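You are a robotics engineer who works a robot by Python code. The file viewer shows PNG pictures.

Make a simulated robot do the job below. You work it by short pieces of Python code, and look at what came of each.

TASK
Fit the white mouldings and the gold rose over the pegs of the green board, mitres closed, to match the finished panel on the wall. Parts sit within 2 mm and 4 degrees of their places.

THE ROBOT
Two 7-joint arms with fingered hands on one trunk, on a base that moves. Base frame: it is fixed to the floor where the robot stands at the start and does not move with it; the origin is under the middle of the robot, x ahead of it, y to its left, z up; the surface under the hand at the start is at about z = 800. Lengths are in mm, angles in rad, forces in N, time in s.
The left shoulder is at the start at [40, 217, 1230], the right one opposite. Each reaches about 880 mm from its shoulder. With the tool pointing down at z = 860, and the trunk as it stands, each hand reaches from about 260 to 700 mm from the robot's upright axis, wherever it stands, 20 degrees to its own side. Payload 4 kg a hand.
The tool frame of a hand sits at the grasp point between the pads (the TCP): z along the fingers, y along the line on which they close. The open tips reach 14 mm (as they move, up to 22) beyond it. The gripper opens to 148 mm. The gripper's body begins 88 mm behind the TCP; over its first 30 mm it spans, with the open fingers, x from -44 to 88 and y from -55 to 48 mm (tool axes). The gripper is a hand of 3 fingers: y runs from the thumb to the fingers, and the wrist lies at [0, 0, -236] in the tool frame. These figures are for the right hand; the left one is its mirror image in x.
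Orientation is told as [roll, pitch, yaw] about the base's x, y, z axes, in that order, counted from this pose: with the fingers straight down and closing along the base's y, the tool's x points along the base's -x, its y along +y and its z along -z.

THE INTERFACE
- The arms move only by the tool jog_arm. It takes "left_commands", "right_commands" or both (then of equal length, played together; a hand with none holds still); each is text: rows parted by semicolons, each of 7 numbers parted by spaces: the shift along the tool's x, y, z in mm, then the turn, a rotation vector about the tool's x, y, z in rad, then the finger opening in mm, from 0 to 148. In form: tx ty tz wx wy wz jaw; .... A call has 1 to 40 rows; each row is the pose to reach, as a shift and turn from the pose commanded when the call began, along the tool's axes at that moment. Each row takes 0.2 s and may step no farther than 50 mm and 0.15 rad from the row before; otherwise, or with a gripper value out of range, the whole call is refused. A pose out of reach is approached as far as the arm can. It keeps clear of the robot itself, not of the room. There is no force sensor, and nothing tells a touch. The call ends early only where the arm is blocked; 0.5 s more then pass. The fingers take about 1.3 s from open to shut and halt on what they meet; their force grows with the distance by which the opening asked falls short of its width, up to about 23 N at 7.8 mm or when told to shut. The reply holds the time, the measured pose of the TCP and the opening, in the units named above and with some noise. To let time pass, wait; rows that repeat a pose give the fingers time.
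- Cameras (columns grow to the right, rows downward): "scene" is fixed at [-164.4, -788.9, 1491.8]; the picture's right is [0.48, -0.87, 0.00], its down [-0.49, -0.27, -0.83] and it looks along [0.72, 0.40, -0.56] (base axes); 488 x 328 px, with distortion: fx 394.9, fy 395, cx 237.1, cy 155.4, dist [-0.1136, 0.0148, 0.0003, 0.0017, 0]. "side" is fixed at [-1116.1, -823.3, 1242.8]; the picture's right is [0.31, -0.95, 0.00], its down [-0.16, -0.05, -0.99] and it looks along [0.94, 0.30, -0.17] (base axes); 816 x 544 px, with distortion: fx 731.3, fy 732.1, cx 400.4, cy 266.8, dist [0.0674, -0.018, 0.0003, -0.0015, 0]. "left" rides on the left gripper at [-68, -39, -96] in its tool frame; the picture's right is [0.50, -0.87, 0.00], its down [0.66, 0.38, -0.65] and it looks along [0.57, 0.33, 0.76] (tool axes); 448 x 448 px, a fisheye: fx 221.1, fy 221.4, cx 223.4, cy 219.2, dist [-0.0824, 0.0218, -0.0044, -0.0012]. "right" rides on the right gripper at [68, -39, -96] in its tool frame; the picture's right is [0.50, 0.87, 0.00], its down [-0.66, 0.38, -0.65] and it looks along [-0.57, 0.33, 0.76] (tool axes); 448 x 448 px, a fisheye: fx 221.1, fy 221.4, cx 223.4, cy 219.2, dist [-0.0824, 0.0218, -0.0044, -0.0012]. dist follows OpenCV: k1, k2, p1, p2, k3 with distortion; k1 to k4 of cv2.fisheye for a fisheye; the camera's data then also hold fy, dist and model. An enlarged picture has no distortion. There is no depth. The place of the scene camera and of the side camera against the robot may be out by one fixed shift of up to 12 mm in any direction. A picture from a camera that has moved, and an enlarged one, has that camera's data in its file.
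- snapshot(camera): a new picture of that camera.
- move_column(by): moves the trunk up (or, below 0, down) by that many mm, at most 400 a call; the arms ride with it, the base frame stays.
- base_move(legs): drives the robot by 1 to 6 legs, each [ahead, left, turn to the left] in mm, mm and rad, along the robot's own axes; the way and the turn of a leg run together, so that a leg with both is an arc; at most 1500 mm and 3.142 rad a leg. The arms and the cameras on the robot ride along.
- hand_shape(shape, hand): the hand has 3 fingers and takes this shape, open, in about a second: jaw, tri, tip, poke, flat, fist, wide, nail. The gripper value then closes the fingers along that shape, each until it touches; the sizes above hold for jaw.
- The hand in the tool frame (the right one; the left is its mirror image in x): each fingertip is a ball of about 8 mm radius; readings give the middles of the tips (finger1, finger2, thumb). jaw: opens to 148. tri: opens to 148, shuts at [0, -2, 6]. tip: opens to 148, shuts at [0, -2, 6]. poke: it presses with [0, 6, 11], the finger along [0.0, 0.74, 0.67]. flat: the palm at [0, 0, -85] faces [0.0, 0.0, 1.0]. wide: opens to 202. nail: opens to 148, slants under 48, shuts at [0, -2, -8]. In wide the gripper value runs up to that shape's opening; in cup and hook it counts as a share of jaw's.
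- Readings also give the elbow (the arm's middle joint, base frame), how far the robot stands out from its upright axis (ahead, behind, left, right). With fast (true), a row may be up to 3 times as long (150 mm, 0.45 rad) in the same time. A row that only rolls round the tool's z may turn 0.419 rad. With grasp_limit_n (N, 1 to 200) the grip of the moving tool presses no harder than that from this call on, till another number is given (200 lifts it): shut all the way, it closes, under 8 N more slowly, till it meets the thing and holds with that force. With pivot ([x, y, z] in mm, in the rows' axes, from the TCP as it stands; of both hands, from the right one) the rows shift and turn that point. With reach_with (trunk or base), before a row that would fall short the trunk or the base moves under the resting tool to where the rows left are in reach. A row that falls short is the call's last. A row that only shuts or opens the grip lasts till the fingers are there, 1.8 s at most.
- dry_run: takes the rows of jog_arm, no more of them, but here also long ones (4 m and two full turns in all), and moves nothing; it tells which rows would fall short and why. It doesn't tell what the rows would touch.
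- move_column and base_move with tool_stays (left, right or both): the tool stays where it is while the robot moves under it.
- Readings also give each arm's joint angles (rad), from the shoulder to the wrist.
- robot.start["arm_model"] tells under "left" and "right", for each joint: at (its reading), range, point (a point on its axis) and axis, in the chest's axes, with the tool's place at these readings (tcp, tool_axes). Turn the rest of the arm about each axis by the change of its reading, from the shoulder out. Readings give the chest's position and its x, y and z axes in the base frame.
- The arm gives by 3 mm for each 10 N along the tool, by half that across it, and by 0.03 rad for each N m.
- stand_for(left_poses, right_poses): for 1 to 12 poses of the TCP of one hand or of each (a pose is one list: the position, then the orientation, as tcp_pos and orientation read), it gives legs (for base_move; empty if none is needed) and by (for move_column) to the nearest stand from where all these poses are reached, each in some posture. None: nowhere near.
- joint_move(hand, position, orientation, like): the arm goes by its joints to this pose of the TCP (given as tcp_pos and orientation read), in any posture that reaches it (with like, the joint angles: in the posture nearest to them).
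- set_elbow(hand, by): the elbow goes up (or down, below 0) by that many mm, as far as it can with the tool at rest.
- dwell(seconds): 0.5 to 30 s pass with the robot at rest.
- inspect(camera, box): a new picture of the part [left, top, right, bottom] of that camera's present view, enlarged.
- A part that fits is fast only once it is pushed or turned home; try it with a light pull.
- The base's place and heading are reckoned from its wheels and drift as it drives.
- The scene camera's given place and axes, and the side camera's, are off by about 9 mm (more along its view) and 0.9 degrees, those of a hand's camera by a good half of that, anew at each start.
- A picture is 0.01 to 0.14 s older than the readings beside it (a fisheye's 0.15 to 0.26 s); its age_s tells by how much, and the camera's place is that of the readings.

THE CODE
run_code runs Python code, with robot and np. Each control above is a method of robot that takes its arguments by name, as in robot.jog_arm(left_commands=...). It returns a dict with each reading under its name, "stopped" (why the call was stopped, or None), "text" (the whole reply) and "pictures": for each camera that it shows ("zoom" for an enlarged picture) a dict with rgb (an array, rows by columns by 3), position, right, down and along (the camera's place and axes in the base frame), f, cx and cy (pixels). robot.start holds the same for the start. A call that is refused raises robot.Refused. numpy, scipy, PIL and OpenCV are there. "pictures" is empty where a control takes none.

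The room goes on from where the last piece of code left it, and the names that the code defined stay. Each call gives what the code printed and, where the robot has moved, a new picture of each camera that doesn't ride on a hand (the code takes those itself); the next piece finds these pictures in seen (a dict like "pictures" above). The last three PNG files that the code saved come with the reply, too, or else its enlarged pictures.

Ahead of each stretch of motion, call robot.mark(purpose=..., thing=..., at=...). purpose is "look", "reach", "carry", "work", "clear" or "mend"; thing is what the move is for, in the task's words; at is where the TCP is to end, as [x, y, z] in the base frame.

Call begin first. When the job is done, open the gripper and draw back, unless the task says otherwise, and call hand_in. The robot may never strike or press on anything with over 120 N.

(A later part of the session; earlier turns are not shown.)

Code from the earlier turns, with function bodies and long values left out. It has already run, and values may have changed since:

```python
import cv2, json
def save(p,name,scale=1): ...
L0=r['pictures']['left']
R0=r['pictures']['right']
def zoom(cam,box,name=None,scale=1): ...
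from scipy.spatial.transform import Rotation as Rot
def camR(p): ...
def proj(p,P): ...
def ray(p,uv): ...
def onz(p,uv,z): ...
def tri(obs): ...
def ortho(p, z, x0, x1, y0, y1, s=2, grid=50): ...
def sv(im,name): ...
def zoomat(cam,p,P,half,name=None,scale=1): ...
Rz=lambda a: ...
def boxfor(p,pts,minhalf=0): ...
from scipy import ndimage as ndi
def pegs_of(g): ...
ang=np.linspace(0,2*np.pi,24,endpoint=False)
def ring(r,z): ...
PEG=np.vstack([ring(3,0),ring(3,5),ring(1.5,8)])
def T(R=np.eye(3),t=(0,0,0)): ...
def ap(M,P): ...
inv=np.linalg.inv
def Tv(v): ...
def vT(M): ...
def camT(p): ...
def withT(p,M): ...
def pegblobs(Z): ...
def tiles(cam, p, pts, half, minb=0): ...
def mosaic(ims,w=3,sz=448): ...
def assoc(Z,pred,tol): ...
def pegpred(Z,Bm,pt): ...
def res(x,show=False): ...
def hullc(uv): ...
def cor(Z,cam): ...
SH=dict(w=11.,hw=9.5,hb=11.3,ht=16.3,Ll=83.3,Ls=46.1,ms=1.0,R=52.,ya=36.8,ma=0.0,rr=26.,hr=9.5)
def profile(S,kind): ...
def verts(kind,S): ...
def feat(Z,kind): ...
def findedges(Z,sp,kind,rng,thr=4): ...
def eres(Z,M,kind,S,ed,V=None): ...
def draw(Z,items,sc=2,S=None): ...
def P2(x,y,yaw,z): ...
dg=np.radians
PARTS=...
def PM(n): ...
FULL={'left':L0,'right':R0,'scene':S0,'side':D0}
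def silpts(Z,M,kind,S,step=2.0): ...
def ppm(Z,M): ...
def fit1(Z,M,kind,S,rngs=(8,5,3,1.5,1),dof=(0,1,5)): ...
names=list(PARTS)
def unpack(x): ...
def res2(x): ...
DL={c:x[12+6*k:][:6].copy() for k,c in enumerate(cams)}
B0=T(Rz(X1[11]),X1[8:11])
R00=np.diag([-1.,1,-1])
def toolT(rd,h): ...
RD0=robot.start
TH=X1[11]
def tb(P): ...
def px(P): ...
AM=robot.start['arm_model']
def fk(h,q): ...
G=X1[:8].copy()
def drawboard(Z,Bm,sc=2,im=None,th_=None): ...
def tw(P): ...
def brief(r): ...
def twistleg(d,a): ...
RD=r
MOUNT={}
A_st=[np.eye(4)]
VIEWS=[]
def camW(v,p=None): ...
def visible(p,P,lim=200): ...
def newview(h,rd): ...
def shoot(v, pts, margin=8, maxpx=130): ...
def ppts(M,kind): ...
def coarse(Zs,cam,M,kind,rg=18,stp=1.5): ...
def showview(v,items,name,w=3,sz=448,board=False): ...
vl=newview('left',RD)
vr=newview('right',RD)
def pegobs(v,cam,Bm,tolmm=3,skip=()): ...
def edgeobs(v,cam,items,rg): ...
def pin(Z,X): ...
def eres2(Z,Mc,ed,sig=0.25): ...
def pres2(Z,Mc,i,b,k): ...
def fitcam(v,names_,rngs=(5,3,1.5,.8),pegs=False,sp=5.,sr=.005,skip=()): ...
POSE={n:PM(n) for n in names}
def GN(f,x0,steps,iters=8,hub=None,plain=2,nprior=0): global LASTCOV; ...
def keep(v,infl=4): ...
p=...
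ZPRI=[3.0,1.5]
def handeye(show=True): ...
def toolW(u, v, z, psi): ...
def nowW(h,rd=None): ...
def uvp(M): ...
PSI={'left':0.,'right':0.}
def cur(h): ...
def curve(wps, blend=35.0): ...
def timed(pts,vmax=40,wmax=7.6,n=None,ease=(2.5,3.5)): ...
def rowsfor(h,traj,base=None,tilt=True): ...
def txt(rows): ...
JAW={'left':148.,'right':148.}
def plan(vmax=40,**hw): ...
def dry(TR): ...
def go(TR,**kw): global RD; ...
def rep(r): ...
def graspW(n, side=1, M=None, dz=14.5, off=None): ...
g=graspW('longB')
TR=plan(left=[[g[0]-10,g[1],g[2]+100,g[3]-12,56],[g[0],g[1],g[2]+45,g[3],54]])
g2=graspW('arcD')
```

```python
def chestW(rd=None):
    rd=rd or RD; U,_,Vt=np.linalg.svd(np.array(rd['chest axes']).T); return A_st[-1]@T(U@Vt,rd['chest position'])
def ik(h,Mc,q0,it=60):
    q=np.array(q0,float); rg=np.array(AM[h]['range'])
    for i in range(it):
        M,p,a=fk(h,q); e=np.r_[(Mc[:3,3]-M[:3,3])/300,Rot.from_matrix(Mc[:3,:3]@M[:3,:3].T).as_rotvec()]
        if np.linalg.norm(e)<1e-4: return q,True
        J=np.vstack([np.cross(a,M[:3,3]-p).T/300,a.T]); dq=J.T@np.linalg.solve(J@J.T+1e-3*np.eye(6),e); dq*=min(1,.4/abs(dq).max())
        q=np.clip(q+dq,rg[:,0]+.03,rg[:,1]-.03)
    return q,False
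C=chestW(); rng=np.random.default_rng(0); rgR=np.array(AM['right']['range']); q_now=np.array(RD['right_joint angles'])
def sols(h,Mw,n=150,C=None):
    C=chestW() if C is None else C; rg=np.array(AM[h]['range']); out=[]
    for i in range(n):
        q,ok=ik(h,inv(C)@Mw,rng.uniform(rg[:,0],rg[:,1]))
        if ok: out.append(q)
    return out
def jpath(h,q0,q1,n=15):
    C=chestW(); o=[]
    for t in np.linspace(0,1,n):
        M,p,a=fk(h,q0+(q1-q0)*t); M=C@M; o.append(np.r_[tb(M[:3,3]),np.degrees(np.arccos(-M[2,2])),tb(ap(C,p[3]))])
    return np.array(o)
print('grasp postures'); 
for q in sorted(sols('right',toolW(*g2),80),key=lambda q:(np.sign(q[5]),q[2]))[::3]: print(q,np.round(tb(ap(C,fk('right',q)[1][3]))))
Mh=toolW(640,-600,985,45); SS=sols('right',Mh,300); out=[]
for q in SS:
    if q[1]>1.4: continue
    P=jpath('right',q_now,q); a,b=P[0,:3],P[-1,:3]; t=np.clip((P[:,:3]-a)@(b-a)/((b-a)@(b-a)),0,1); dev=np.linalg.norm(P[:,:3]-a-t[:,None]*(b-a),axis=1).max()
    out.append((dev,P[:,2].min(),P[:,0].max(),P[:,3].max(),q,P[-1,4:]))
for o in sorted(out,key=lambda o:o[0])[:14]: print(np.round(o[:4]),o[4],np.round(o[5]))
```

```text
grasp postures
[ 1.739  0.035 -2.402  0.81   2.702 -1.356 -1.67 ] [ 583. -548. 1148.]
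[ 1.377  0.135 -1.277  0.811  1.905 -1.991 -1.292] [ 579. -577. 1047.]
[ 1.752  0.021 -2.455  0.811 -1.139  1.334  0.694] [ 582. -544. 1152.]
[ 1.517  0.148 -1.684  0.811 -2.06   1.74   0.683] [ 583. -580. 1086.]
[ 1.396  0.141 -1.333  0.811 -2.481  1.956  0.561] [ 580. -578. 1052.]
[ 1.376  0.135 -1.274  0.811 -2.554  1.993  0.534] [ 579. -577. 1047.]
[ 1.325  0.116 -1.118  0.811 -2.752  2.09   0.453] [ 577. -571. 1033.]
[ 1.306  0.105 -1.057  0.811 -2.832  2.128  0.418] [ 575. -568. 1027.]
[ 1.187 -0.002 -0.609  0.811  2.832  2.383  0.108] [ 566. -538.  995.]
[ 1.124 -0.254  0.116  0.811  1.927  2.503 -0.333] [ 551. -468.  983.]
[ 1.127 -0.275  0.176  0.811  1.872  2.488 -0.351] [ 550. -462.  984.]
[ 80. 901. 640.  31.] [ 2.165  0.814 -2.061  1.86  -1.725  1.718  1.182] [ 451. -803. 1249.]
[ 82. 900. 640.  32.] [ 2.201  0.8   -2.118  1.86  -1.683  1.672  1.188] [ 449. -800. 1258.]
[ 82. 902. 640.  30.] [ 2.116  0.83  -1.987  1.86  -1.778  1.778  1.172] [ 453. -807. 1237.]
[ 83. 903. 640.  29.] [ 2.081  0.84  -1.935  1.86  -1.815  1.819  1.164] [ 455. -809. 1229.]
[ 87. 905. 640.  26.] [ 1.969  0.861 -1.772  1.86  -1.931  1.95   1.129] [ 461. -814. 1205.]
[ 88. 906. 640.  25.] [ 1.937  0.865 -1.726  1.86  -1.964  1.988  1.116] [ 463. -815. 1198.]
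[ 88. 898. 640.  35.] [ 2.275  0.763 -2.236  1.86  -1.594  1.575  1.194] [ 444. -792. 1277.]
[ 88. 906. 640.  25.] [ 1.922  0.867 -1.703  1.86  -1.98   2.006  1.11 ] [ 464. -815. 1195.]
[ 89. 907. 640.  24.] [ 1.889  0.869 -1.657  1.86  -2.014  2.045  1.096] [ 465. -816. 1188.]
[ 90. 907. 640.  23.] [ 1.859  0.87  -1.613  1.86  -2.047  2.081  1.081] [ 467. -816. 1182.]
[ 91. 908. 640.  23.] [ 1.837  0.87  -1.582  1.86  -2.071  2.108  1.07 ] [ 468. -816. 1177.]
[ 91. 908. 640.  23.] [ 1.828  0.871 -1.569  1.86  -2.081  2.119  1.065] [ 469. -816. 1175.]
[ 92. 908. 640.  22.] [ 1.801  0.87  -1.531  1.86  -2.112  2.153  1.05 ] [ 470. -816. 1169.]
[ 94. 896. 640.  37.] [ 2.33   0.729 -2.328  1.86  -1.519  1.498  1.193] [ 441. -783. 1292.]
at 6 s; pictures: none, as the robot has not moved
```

```python
out=[]
for tgt in [(560,-700,975,20),(600,-660,1020,40),(620,-640,1060,45),(680,-560,1050,55),(720,-520,1020,58),(760,-480,1000,58),(760,-480,1060,58),(800,-450,960,58)]:
    best=[]
    for q3 in np.linspace(-2.3,-.8,9):
        q,ok=ik('right',inv(C)@toolW(*tgt),[1.9+(-q3-1.6)*.7,.6,q3,1.6,-2.,1.9,1.0])
        if not ok or q[1]>1.5: continue
        P=jpath('right',q_now,q,21); a,b=P[0,:3],P[-1,:3]; t=np.clip((P[:,:3]-a)@(b-a)/((b-a)@(b-a)),0,1); dev=np.linalg.norm(P[:,:3]-a-t[:,None]*(b-a),axis=1).max()
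        best.append((round(P[:,2].min()),round(dev),round(P[:,3].max()),q))
    best.sort(key=lambda o:-o[0]); print(tgt); [print('   ',*b) for b in best[:1]+best[len(best)//2:len(best)//2+1]]
robot.mark(purpose='reach',thing='long white moulding at the far right',at=[float(v) for v in ap(inv(A_st[-1]),tw(g[:3]))])
TR=plan(left=[[g[0]-10,g[1],g[2]+100,g[3]-12,56],[g[0],g[1],g[2]+45,g[3],54]]); go(TR)
v=newview('left',RD); print(vT(inv(v['tool']@MOUNT['left'])@v['nom']))
for n in('longB','arcD'): shoot(v,ppts(PM(n),PARTS[n][0]),14)
showview(v,[(PM(n),PARTS[n][0]) for n in('longB','arcD')],'a.png')
```

```text
(560, -700, 975, 20)
    937 113 8 [ 1.542  1.206 -1.173  2.083 -2.327  2.436  1.193]
    929 108 14 [ 1.922  1.227 -1.648  2.083 -2.089  2.151  1.347]
(600, -660, 1020, 40)
    941 105 15 [ 1.749  1.031 -1.314  1.931 -2.294  2.475  0.864]
    936 96 20 [ 2.019  1.041 -1.682  1.931 -2.022  2.177  1.018]
(620, -640, 1060, 45)
    946 101 19 [ 1.921  0.935 -1.448  1.807 -2.21   2.455  0.775]
    942 93 24 [ 2.097  0.935 -1.702  1.807 -1.992  2.23   0.884]
(680, -560, 1050, 55)
    917 92 29 [ 1.959  0.683 -1.608  1.605 -2.039  2.205  0.78 ]
    916 89 30 [ 2.01   0.68  -1.69   1.605 -1.957  2.128  0.81 ]
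(720, -520, 1020, 58)
    888 102 33 [ 1.927  0.544 -1.695  1.453 -1.966  2.052  0.776]
    888 108 28 [ 1.776  0.543 -1.433  1.453 -2.269  2.313  0.654]
(760, -480, 1000, 58)
    858 131 36 [ 1.87   0.388 -1.709  1.235 -1.97   2.012  0.73 ]
    857 129 39 [ 1.944  0.373 -1.857  1.235 -1.801  1.888  0.765]
(760, -480, 1060, 58)
    875 130 39 [ 1.983  0.344 -1.743  1.125 -1.936  2.118  0.606]
    875 134 34 [ 1.872  0.35  -1.505  1.125 -2.245  2.333  0.508]
(800, -450, 960, 58)
    812 175 35 [ 1.7    0.242 -1.526  0.976 -2.229  2.106  0.582]
    811 173 36 [ 1.725  0.242 -1.586  0.976 -2.152  2.058  0.606]
t 10.1 stopped None chest z 1101.4
  left [ 718.758 -457.684  863.413   90.332] rp [0.003, -0.004] w 53.3 q [1.496, -0.18, -1.433, 0.972, -2.396, 2.03, 0.464] elbow [ 573. -217. 1083.] tips [[-30.2, 17.2, 6.5], [30.6, 16.8, 5.5], [0.0, -34.3, 5.7]]
  right [ 556.918 -700.811  973.613   -0.023] rp [0.001, 0.0] w 147.9 q [-0.452, 2.122, 0.473, 2.114, -1.611, 1.529, 1.862] elbow [ 329. -859. 1277.] tips [[71.3, 41.3, 6.5], [-71.2, 40.5, 6.1], [-0.4, -82.2, 6.2]]
  miss left [0.582 0.146 0.88  0.332]
[-0.444  2.711  0.817 -0.002  0.    -0.   ]
at 10 s; pictures: scene, side, a.png
```

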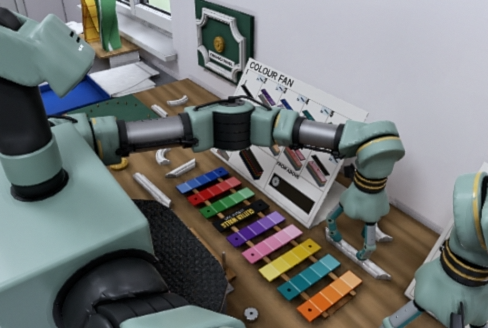

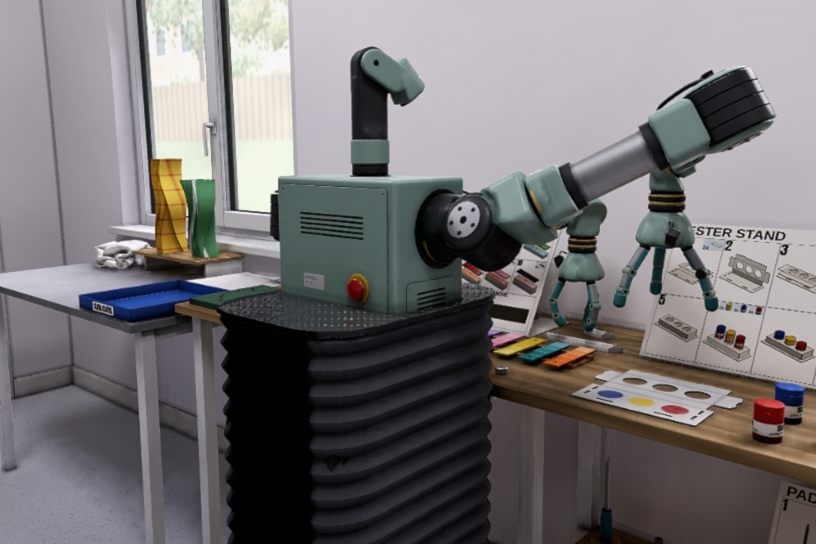

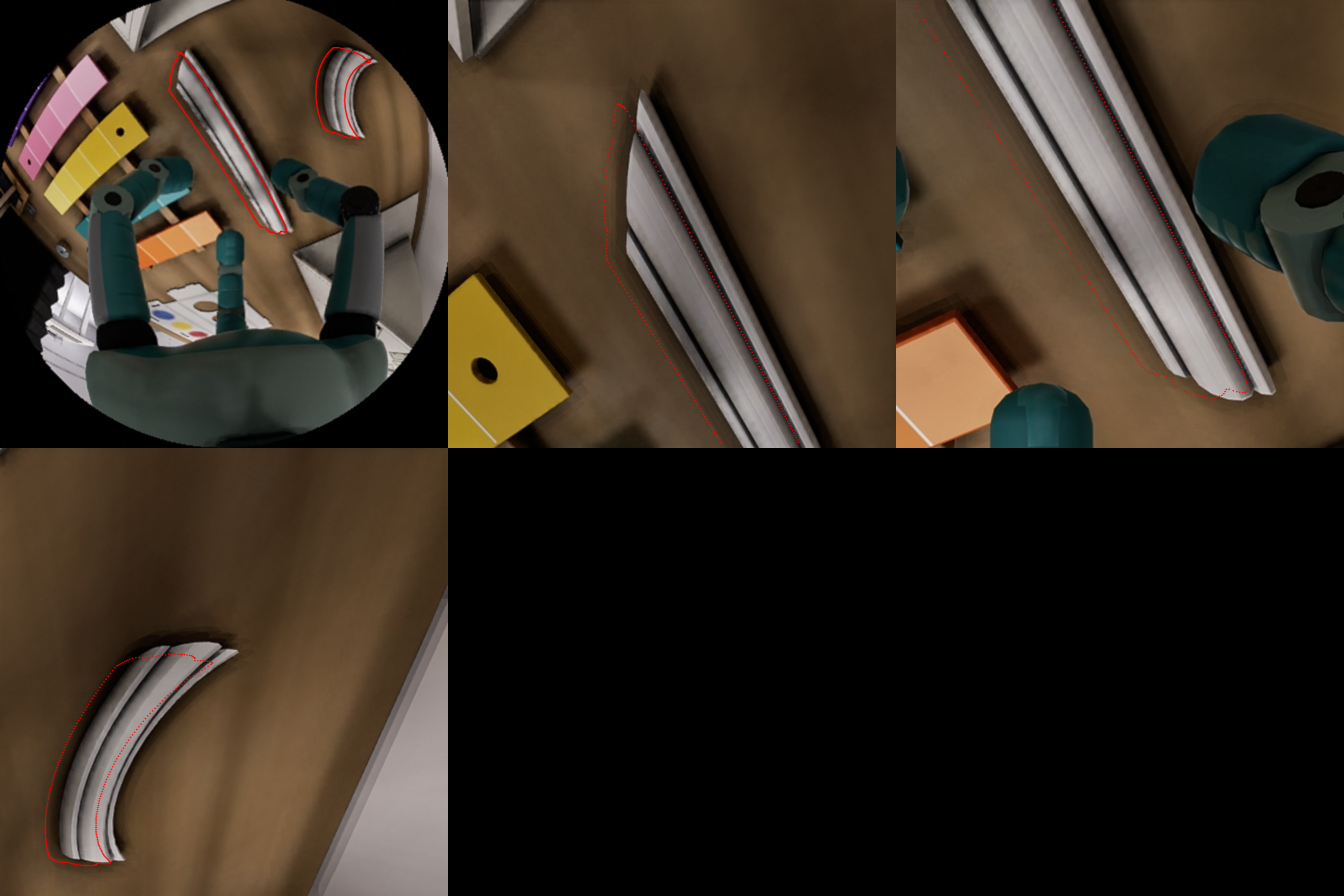

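```python
print(fitcam(v,['longB','arcD'],rngs=(9,6,3,1.5,.8,.8),sp=20,sr=.03)); keep(v)
VIEWS[0]['tool']=toolT(RD0,'left'); VIEWS[1]['tool']=toolT(RD0,'right')
for w in VIEWS:
    D=w['nom'][:3,3]-(w['tool']@MOUNT[w['h']])[:3,3]; print(w['h'],D,vT(inv(w['tool']@MOUNT[w['h']])@w['nom'])[3:]*1000,np.sqrt(np.diag(w['cov'])))
handeye()
showview(v,[(PM(n),PARTS[n][0]) for n in('longB','arcD')],'a.png')
Tv_=v['cam']@inv(MOUNT['left']@Tv(DL['left'])); print('tool by vision',uvp(Tv_),'by reading',cur('left'),'by picture pose',uvp(A_st[-1]@v['nom']@inv(MOUNT['left'])))
ims=[]
for cam in('scene','side'):
    p=cor(FULL[cam],cam); tips=ap(Tv_,RD['left_fingertips']); b=boxfor(p,np.vstack([tips+d for d in np.vstack([np.eye(3),-np.eye(3)])*22]+[PM('longB')[:3,3]]),8); Z=zoom(cam,b); Zq=cor(Z,cam); im=draw(Zq,[(PM('longB'),'long')],2)
    for tp in tips:
        d=tp-Zq['position']; d/=np.linalg.norm(d); e1=np.cross(d,[0.1,0,1]); e1/=np.linalg.norm(e1); e2=np.cross(d,e1)
        for q in proj(Zq,tp+8*(np.cos(ang)[:,None]*e1+np.sin(ang)[:,None]*e2)): cv2.circle(im,tuple(int(2*v) for v in q),2,(255,255,0),-1)
    ims.append(im)
sv(ims[0],'b.png'); sv(ims[1],'c.png')
```

```text
(array([0.519, 0.247, 0.185, 0.001, 0.002, 0.002]), np.float64(0.1797800180694284), 360, 0)
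left [-0.464 -0.433  0.434] [ 0.432 -0.317 -0.521] [0.4   0.4   0.4   0.001 0.001 0.001]
right [-0.532  0.06   0.344] [ 0.087 -1.987  1.933] [0.4   0.4   0.4   0.001 0.001 0.001]
left [-0.481 -1.608  0.865] [-2.744 -0.541 -1.827] [4.331 2.666 5.18  0.019 0.009 0.011]
right [-2.182 -0.316 -1.024] [-1.213  1.561 -1.723] [0.921 0.526 0.766 0.001 0.002 0.001]
left [-2.332 -1.21   1.147] [-2.121  0.254 -0.007] [1.038 0.493 0.37  0.002 0.005 0.004]
left d [-4.192  3.094 -4.267  0.006 -0.005 -0.001] in tool [-2.477  3.41  -5.252] sd [0.632 1.034 1.144]
right d [-1.395  0.663  6.27  -0.002  0.004  0.005] in tool [-4.676  1.089  4.318] sd [1.667 1.222 1.284]
zoff 3.1363730657964255 1.327403616994414 stands [  0.639 -12.264  -0.016]
   right 0 [0.021 0.457 0.356] [-0.366  0.042  1.075]
   left 1 [-5.101  4.    10.337] [36.62   7.633 11.418]
   right 1 [ 0.24  -0.058 -1.056] [ 1.216 -1.063 -1.654]
   left 1 [ 0.869  0.616 -1.288] [-1.315 -3.659 -3.202]
tool by vision [ 712.714 -462.166  863.089   90.361] by reading [ 714.898 -459.929  863.236   90.355] by picture pose [ 713.162 -462.157  864.55    90.365]
at 10 s; pictures: a.png, b.png, c.png
```

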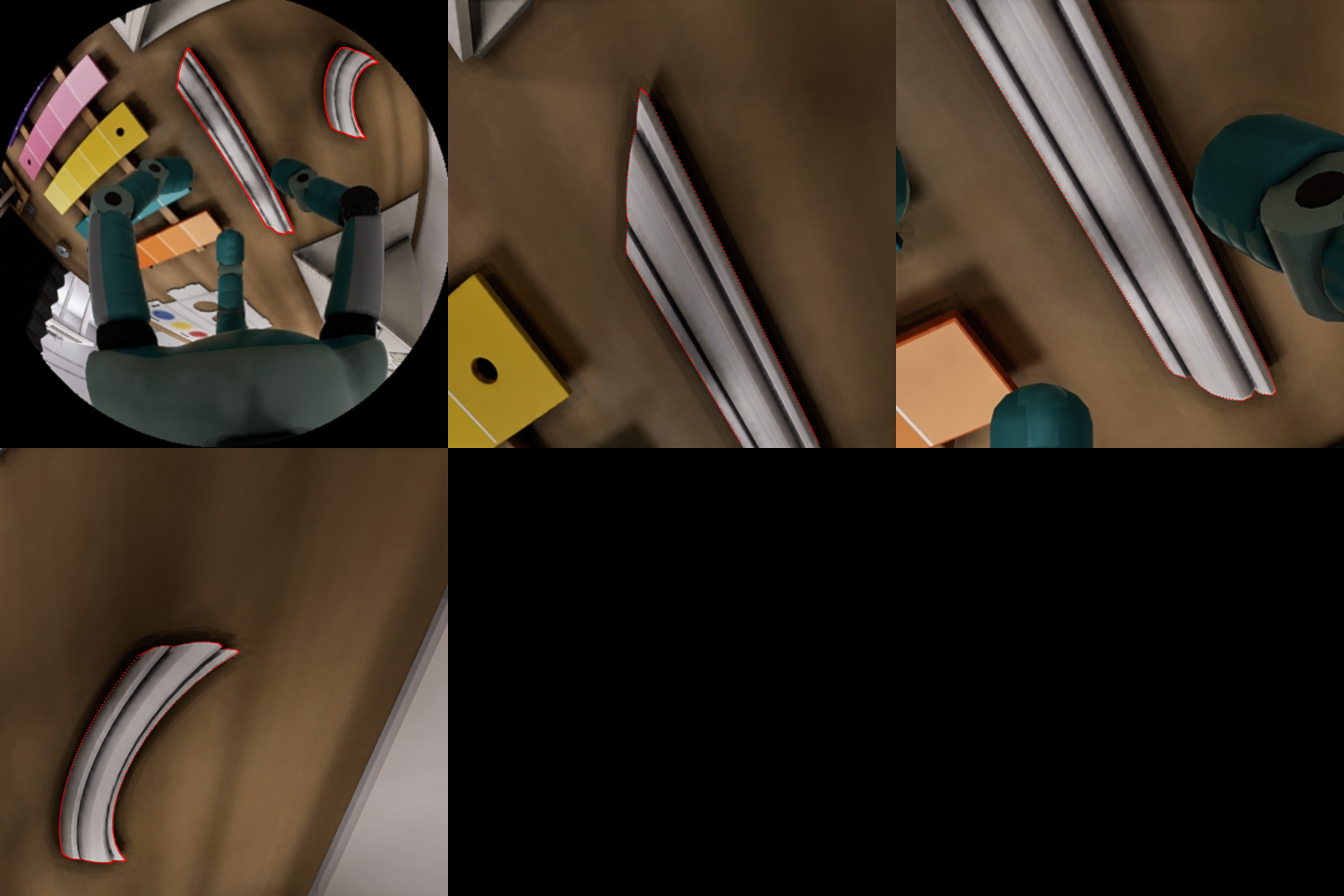

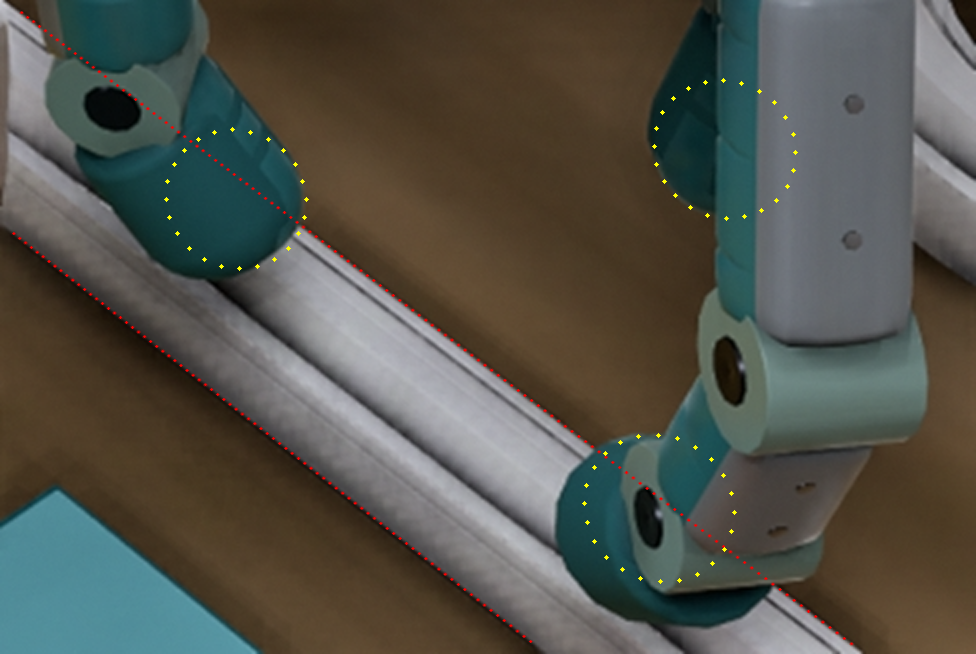

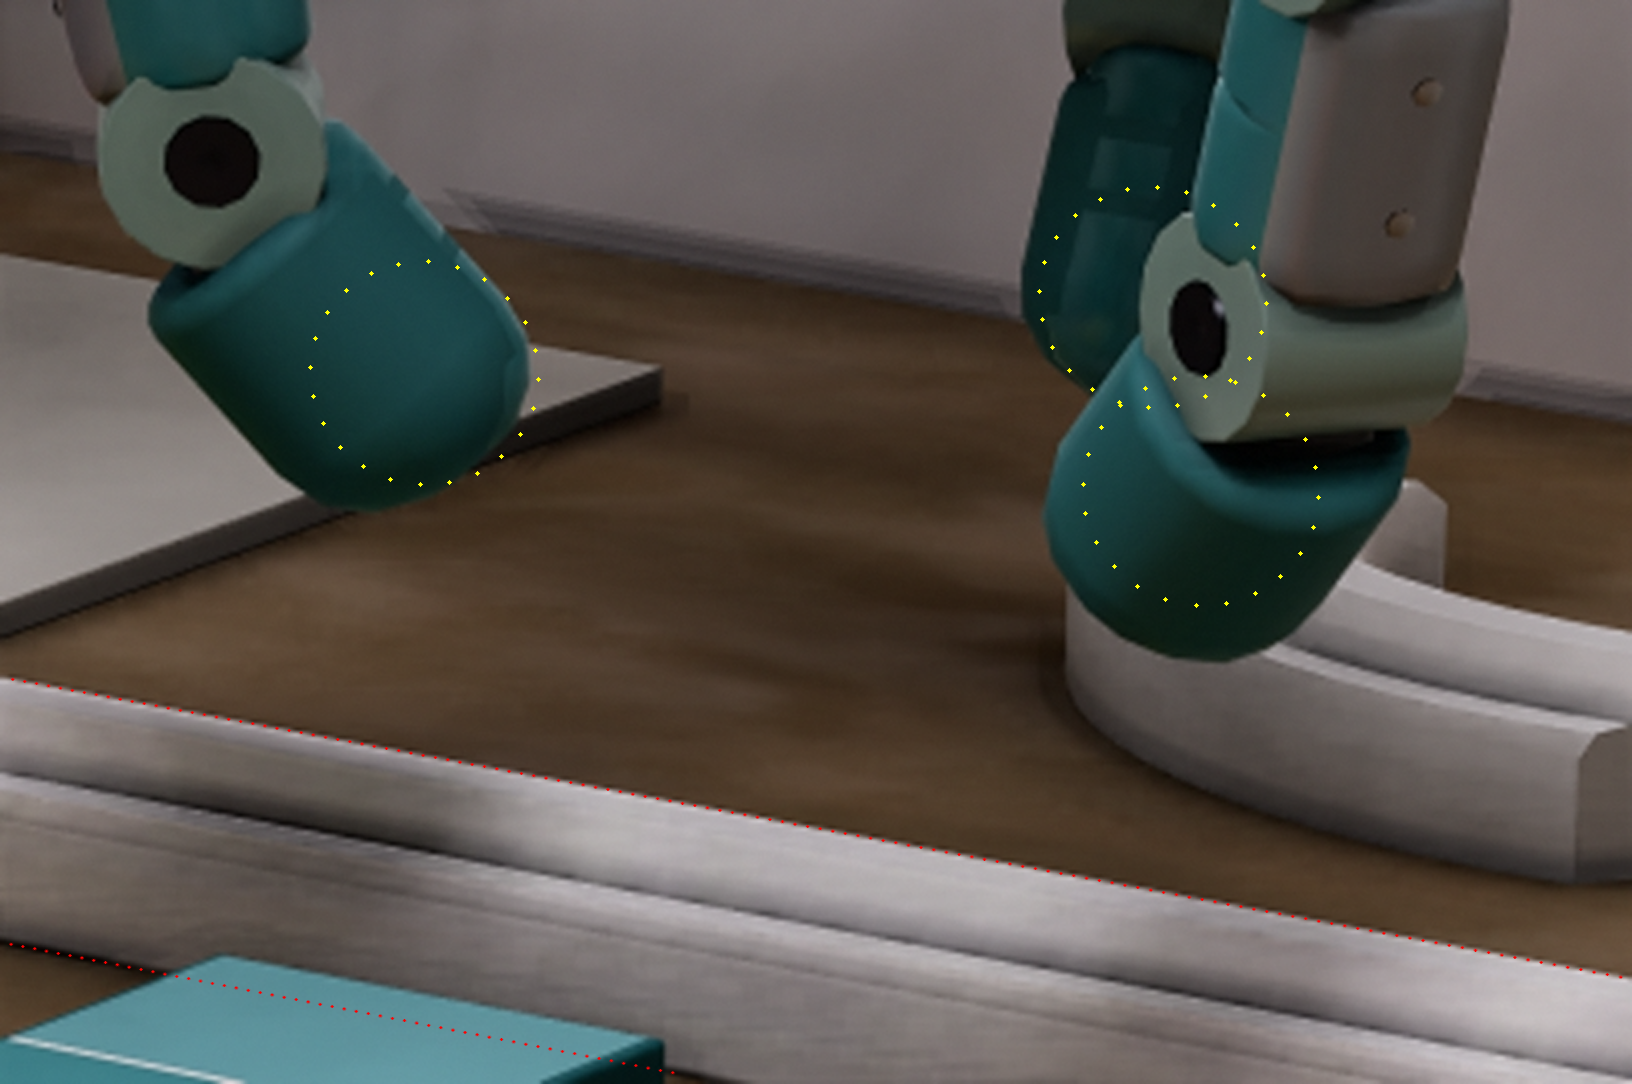

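```python
EST={'left':None,'right':None}
def nowW(h,rd=None):
    if rd is None and EST[h] is not None: return EST[h]
    return A_st[-1]@toolT(rd or RD,h)
def camX(h): return MOUNT[h]@Tv(DL[h])
def setest(v,names_=None,pegs=False,sr=.0015,skip=()):
    # refit the camera with its tilt held near the readings, then take the hand's pose from it
    h=v['h']; R=(A_st[-1]@v['nom']@Tv(DL[h]))[:3,:3]; R2=(A_st[-1]@v['tool']@camX(h))[:3,:3]; R=Rot.from_matrix([R,R2]).mean().as_matrix()
    w=dict(v); w['cam']=T(R,v['cam'][:3,3]); o=fitcam(w,names_ or [],rngs=(1.5,.8),sp=10,sr=sr,pegs=pegs,skip=skip); v['cam2']=w['cam']
    EST[h]=w['cam']@inv(camX(h)); return o
def go(TR,**kw):
    global RD
    r=robot.jog_arm(**{h+'_commands':txt(rowsfor(h,t)) for h,t in TR.items()},**kw); old=RD; RD=r
    for h,t in TR.items():
        E=EST[h]; PSI[h]=t[-1,3]; JAW[h]=t[-1,4]
        EST[h]=None if E is None else E@inv(toolT(old,h))@toolT(r,h)
    rep(r,list(TR))
    for h,t in TR.items(): print('  miss',h,cur(h)-t[-1,:4])
    return r
def rep(r,hs=('left','right')):
    print('t',r['time_s'],'stopped',r['stopped'],'chest z',r['chest position'][2])
    for h in hs: print(' ',h,cur(h),'read',r[h+'_tcp_pos'],r[h+'_orientation'],'w',r[h+'_width'],'q',r[h+'_joint angles'],'elbow',np.round(tb(ap(A_st[-1],r[h+'_elbow']))),'tips',r[h+'_fingertips'])
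def mark(p,thing,g): robot.mark(purpose=p,thing=thing,at=[round(float(v),1) for v in ap(inv(A_st[-1]),tw(g[:3]))])
setest(v,['longB','arcD']); print(cur('left'),RD['left_tcp_pos'])
g=graspW('longB',dz=14.0,off=7)
TR=plan(vmax=14,left=[[g[0],g[1],g[2]+24,g[3],54],[*g,54]]); print(TR); go(TR)
v=newview('left',RD); v['cam']=EST['left']@camX('left')
for n in('longB','arcD'): shoot(v,ppts(PM(n),PARTS[n][0]),10)
print(fitcam(v,['longB','arcD'],rngs=(3,1.5,.8,.8),sp=20,sr=.03)); keep(v); setest(v,['longB','arcD']); print(cur('left'),'pic pose',uvp(A_st[-1]@v['nom']@inv(MOUNT['left'])))
showview(v,[(PM(n),PARTS[n][0]) for n in('longB','arcD')],'a.png')
def fixedlook(h,items,cams_=('scene','side'),names_=('b.png','c.png'),rad=22,extra=None,board=False):
    for cam,nm in zip(cams_,names_):
        p=cor(FULL[cam],cam); tips=ap(nowW(h),RD[h+'_fingertips']); b=boxfor(p,np.vstack([tips+d for d in np.vstack([np.eye(3),-np.eye(3)])*rad]+([] if extra is None else [extra])),8); Z=zoom(cam,b); Zq=cor(Z,cam); sc=2 if cam=='scene' else 1.5; im=draw(Zq,items,sc)
        for tp in tips:
            d=tp-Zq['position']; d/=np.linalg.norm(d); e1=np.cross(d,[0.1,0,1]); e1/=np.linalg.norm(e1); e2=np.cross(d,e1)
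            for q in proj(Zq,tp+8*(np.cos(ang)[:,None]*e1+np.sin(ang)[:,None]*e2)): cv2.circle(im,tuple(int(sc*v) for v in q),1,(255,255,0),-1)
        sv(im,nm)
fixedlook('left',[(PM('longB'),'long')])
```

```text
[ 712.941 -462.269  863.358   90.347] [473.6, -693.1, 860.1]
{'left': array([[ 713.421, -461.82 ,  861.097,   90.312,   54.   ],
       [ 714.859, -460.471,  854.314,   90.207,   54.   ],
       [ 716.78 , -458.669,  843.452,   90.066,   54.   ],
       [ 717.633, -457.869,  832.169,   90.004,   54.   ],
       [ 717.676, -457.829,  823.761,   90.   ,   54.   ],
       [ 717.676, -457.829,  818.715,   90.   ,   54.   ],
       [ 717.676, -457.829,  817.033,   90.   ,   54.   ]])}
t 12.2 stopped None chest z 1106.1
  left [ 716.32  -457.712  817.456   89.888] read [478.5, -690.2, 814.2] [0.0, 0.0, 1.162] w 54.5 q [1.408, -0.175, -1.45, 0.946, -2.423, 1.943, 0.471] elbow [ 566. -219. 1059.] tips [[-30.2, 17.2, 6.5], [30.6, 16.8, 5.5], [0.0, -34.3, 5.7]]
  miss left [-1.356  0.118  0.422 -0.112]
(array([0.255, 0.139, 0.119, 0.001, 0.002, 0.001]), np.float64(0.1467034195091536), 300, 0)
[ 716.838 -456.833  819.315   89.857] pic pose [ 718.753 -458.129  818.669   89.856]
at 12 s; pictures: scene, side, a.png, b.png, c.png
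```

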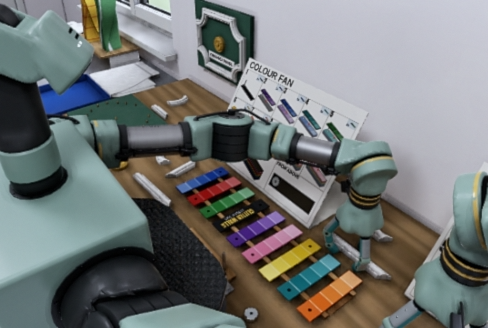

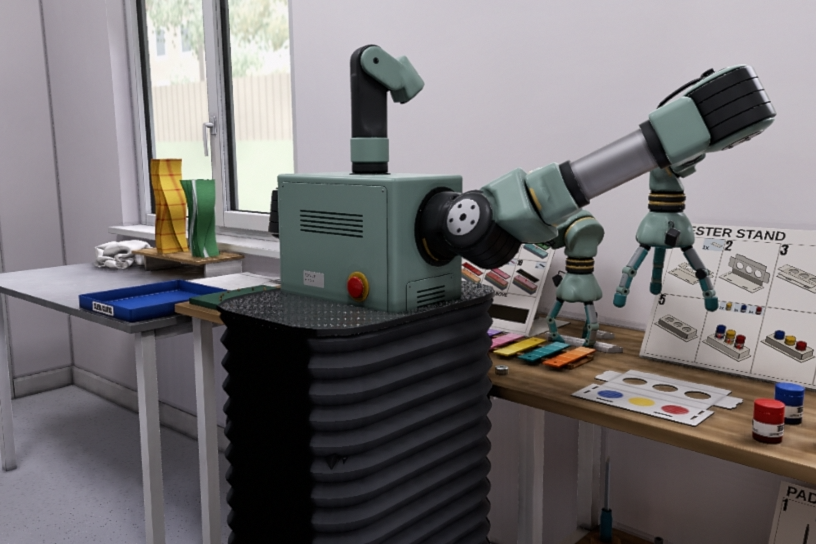

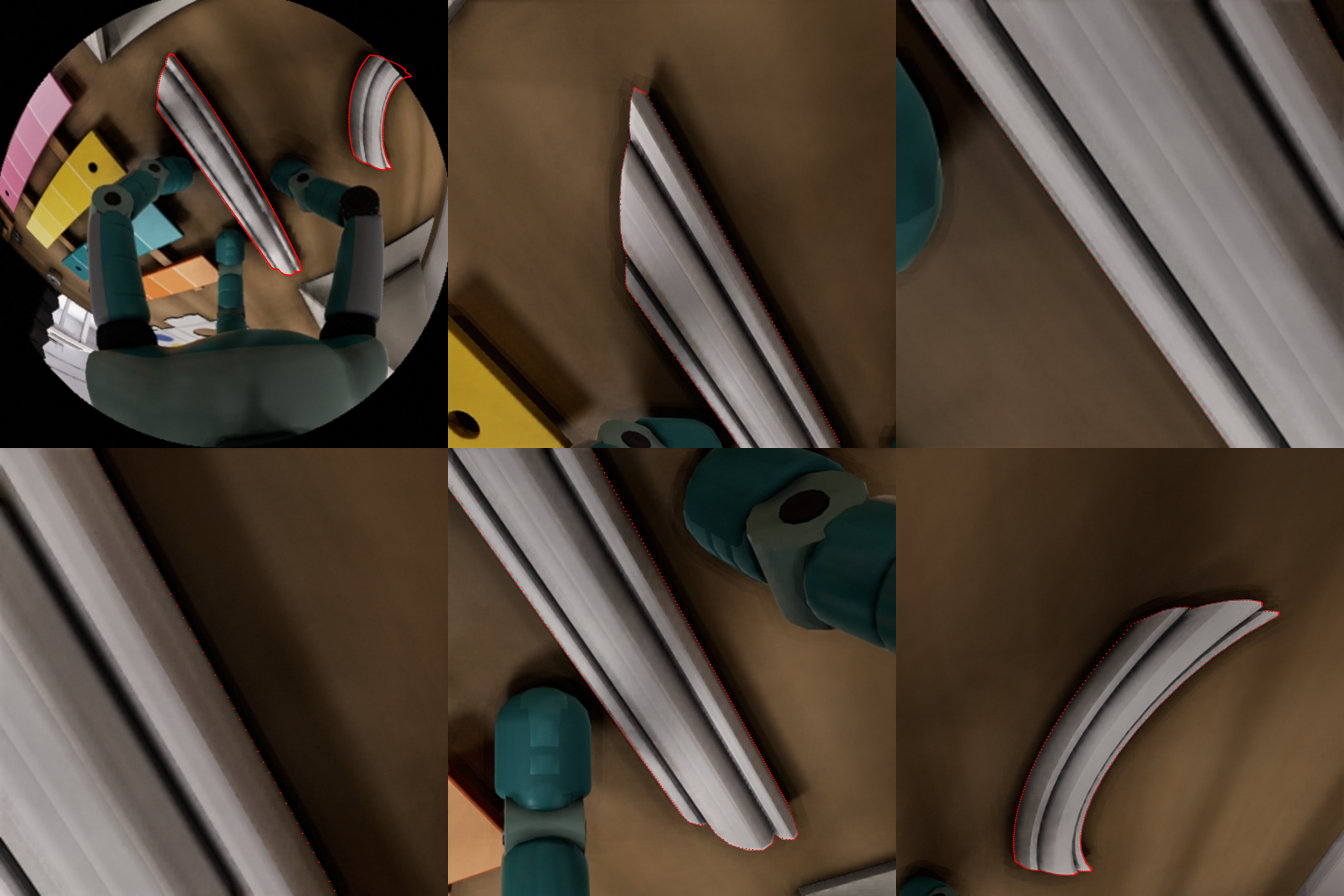

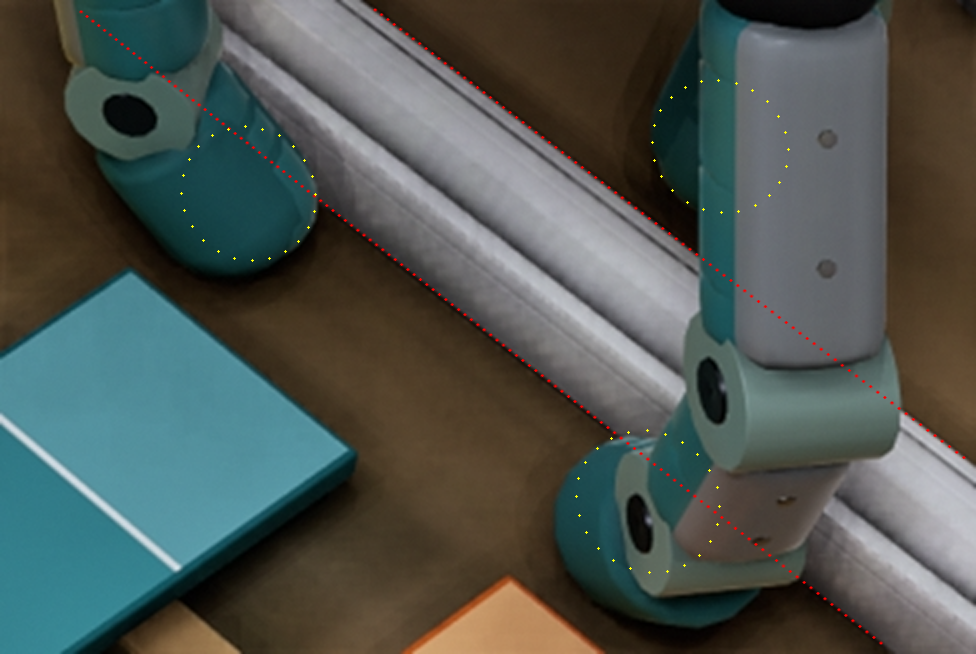

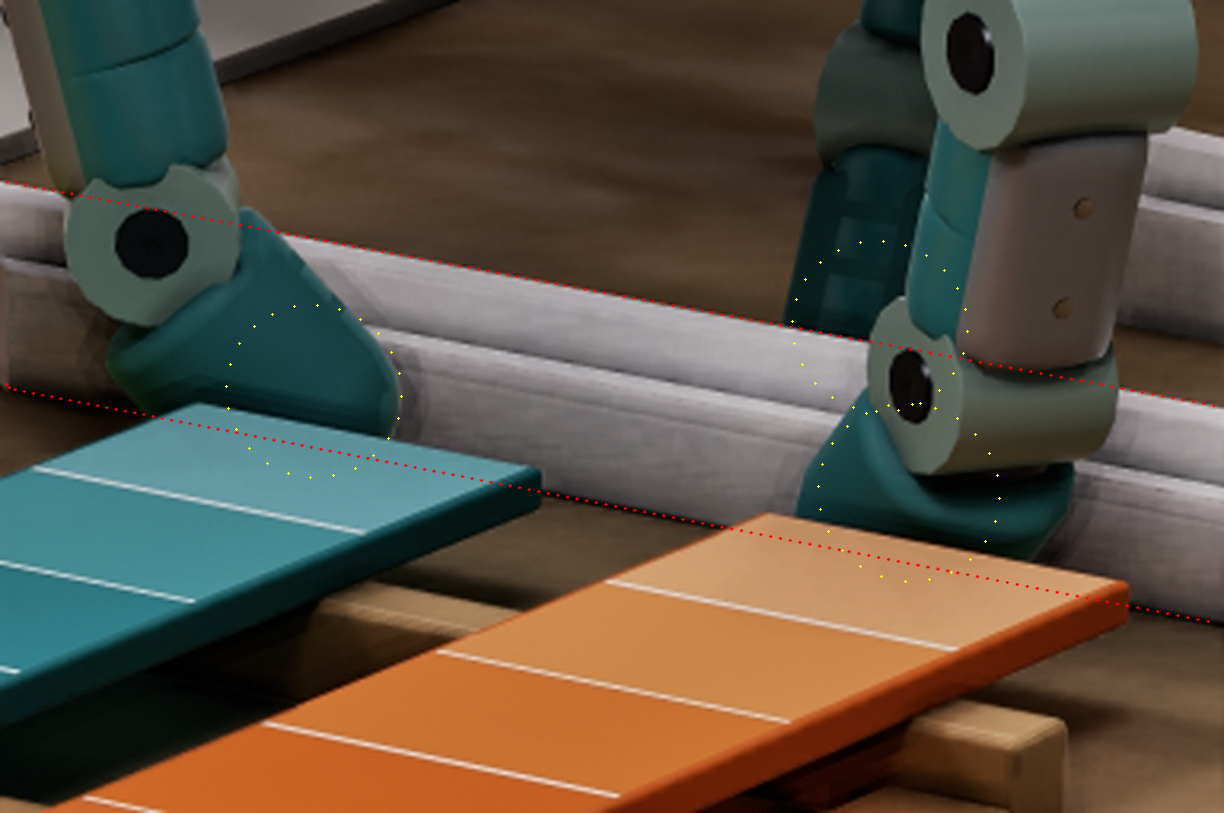

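```python
old=v; r=robot.dwell(seconds=0.5); print(r['left_tcp_pos'],r['left_orientation'],r['left_fingertips']); RD=r
v=newview('left',RD); v['cam']=EST['left']@camX('left')
for n in('longB','arcD'): shoot(v,ppts(PM(n),PARTS[n][0]),10)
print(fitcam(v,['longB','arcD'],rngs=(3,1.5,.8,.8),sp=20,sr=.03)); print('moved',vT(inv(old['cam'])@v['cam']),tb(v['cam'][:3,3]-old['cam'][:3,3]))
VIEWS.pop(); keep(v); setest(v,['longB','arcD']); print(cur('left'),'pic pose',uvp(A_st[-1]@v['nom']@inv(MOUNT['left'])),'free',uvp(v['cam']@inv(camX('left'))))
```

```text
[478.5, -690.7, 814.1] [0.0, 0.0, 1.162] [[-30.2, 18.3, 6.5], [29.8, 17.8, 6.1], [0.0, -34.3, 5.7]]
(array([0.242, 0.129, 0.111, 0.001, 0.001, 0.001]), np.float64(0.15513511412911327), 317, 0)
moved [ 0.682  0.118  0.293  0.001 -0.002 -0.001] [ 0.449 -0.586 -0.145]
[ 717.117 -457.255  819.098   89.845] pic pose [ 718.971 -458.444  818.573   89.83 ] free [ 717.051 -457.247  818.934   89.855]
at 13 s; pictures: scene, side, 109_zoom.png, 110_zoom.png, 111_zoom.png
```

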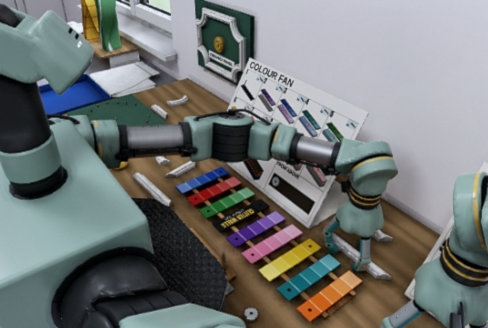

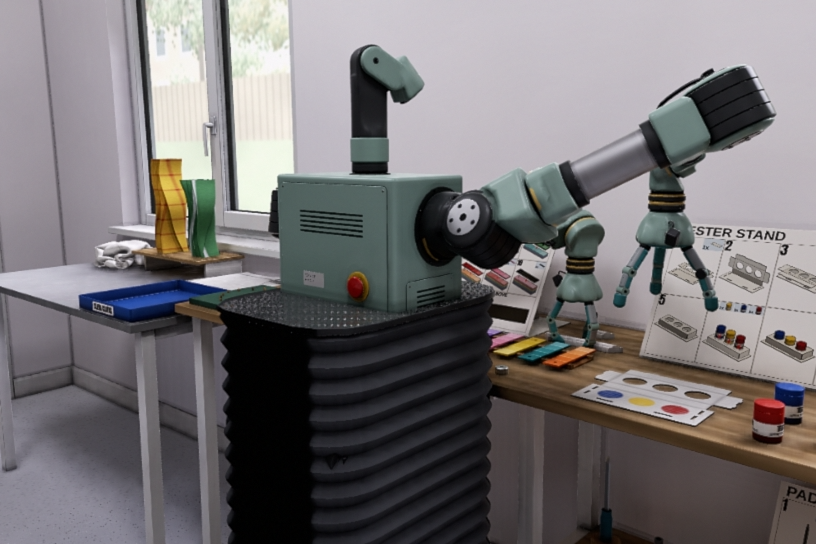

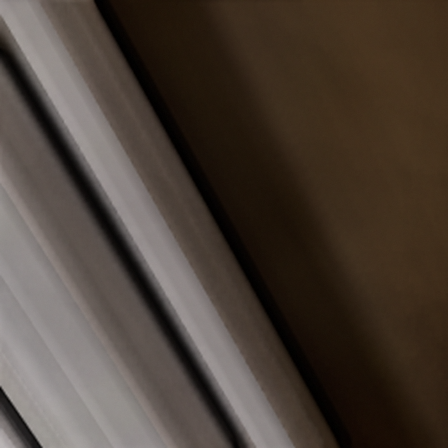

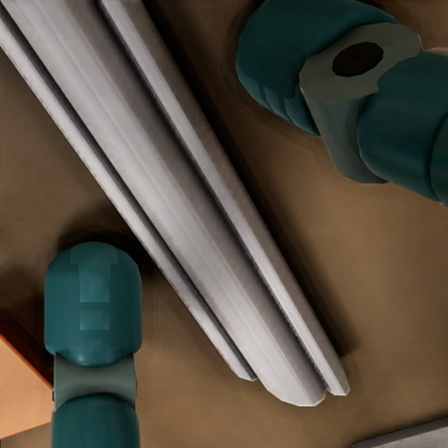

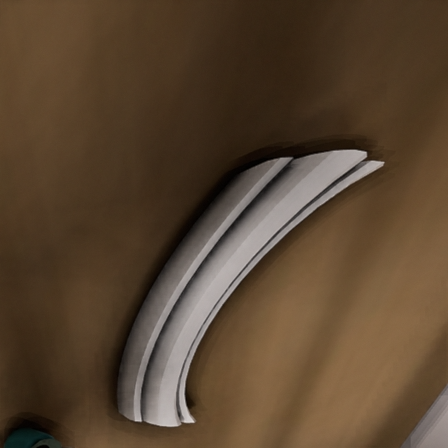

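```python
def jog(h,rows,**kw):
    global RD
    old=RD; r=robot.jog_arm(**{h+'_commands':txt(np.array(rows,float))},**kw); RD=r; JAW[h]=rows[-1][6]
    if EST[h] is not None: EST[h]=EST[h]@inv(toolT(old,h))@toolT(r,h)
    rep(r,[h]); return r
jog('left',[[0,0,-1.2,0,0,0,50],[0,0,-1.2,0,0,0,0]])
v=newview('left',RD); v['cam']=EST['left']@camX('left')
for n in('longB','arcD'): shoot(v,ppts(PM(n),PARTS[n][0]),10)
showview(v,[(PM(n),PARTS[n][0]) for n in('longB','arcD')],'a.png')
fixedlook('left',[(PM('longB'),'long')])
```

```text
t 13.8 stopped None chest z 1106.1
  left [ 718.911 -457.895  820.804   89.844] read [479.9, -692.0, 815.8] [-0.002, 0.002, 1.162] w 32.9 q [1.41, -0.173, -1.449, 0.951, -2.423, 1.943, 0.475] elbow [ 564. -217. 1057.] tips [[-6.8, 9.4, -0.9], [5.5, 10.3, -0.1], [0.1, -21.9, 4.0]]
at 14 s; pictures: scene, side, a.png, b.png, c.png
```

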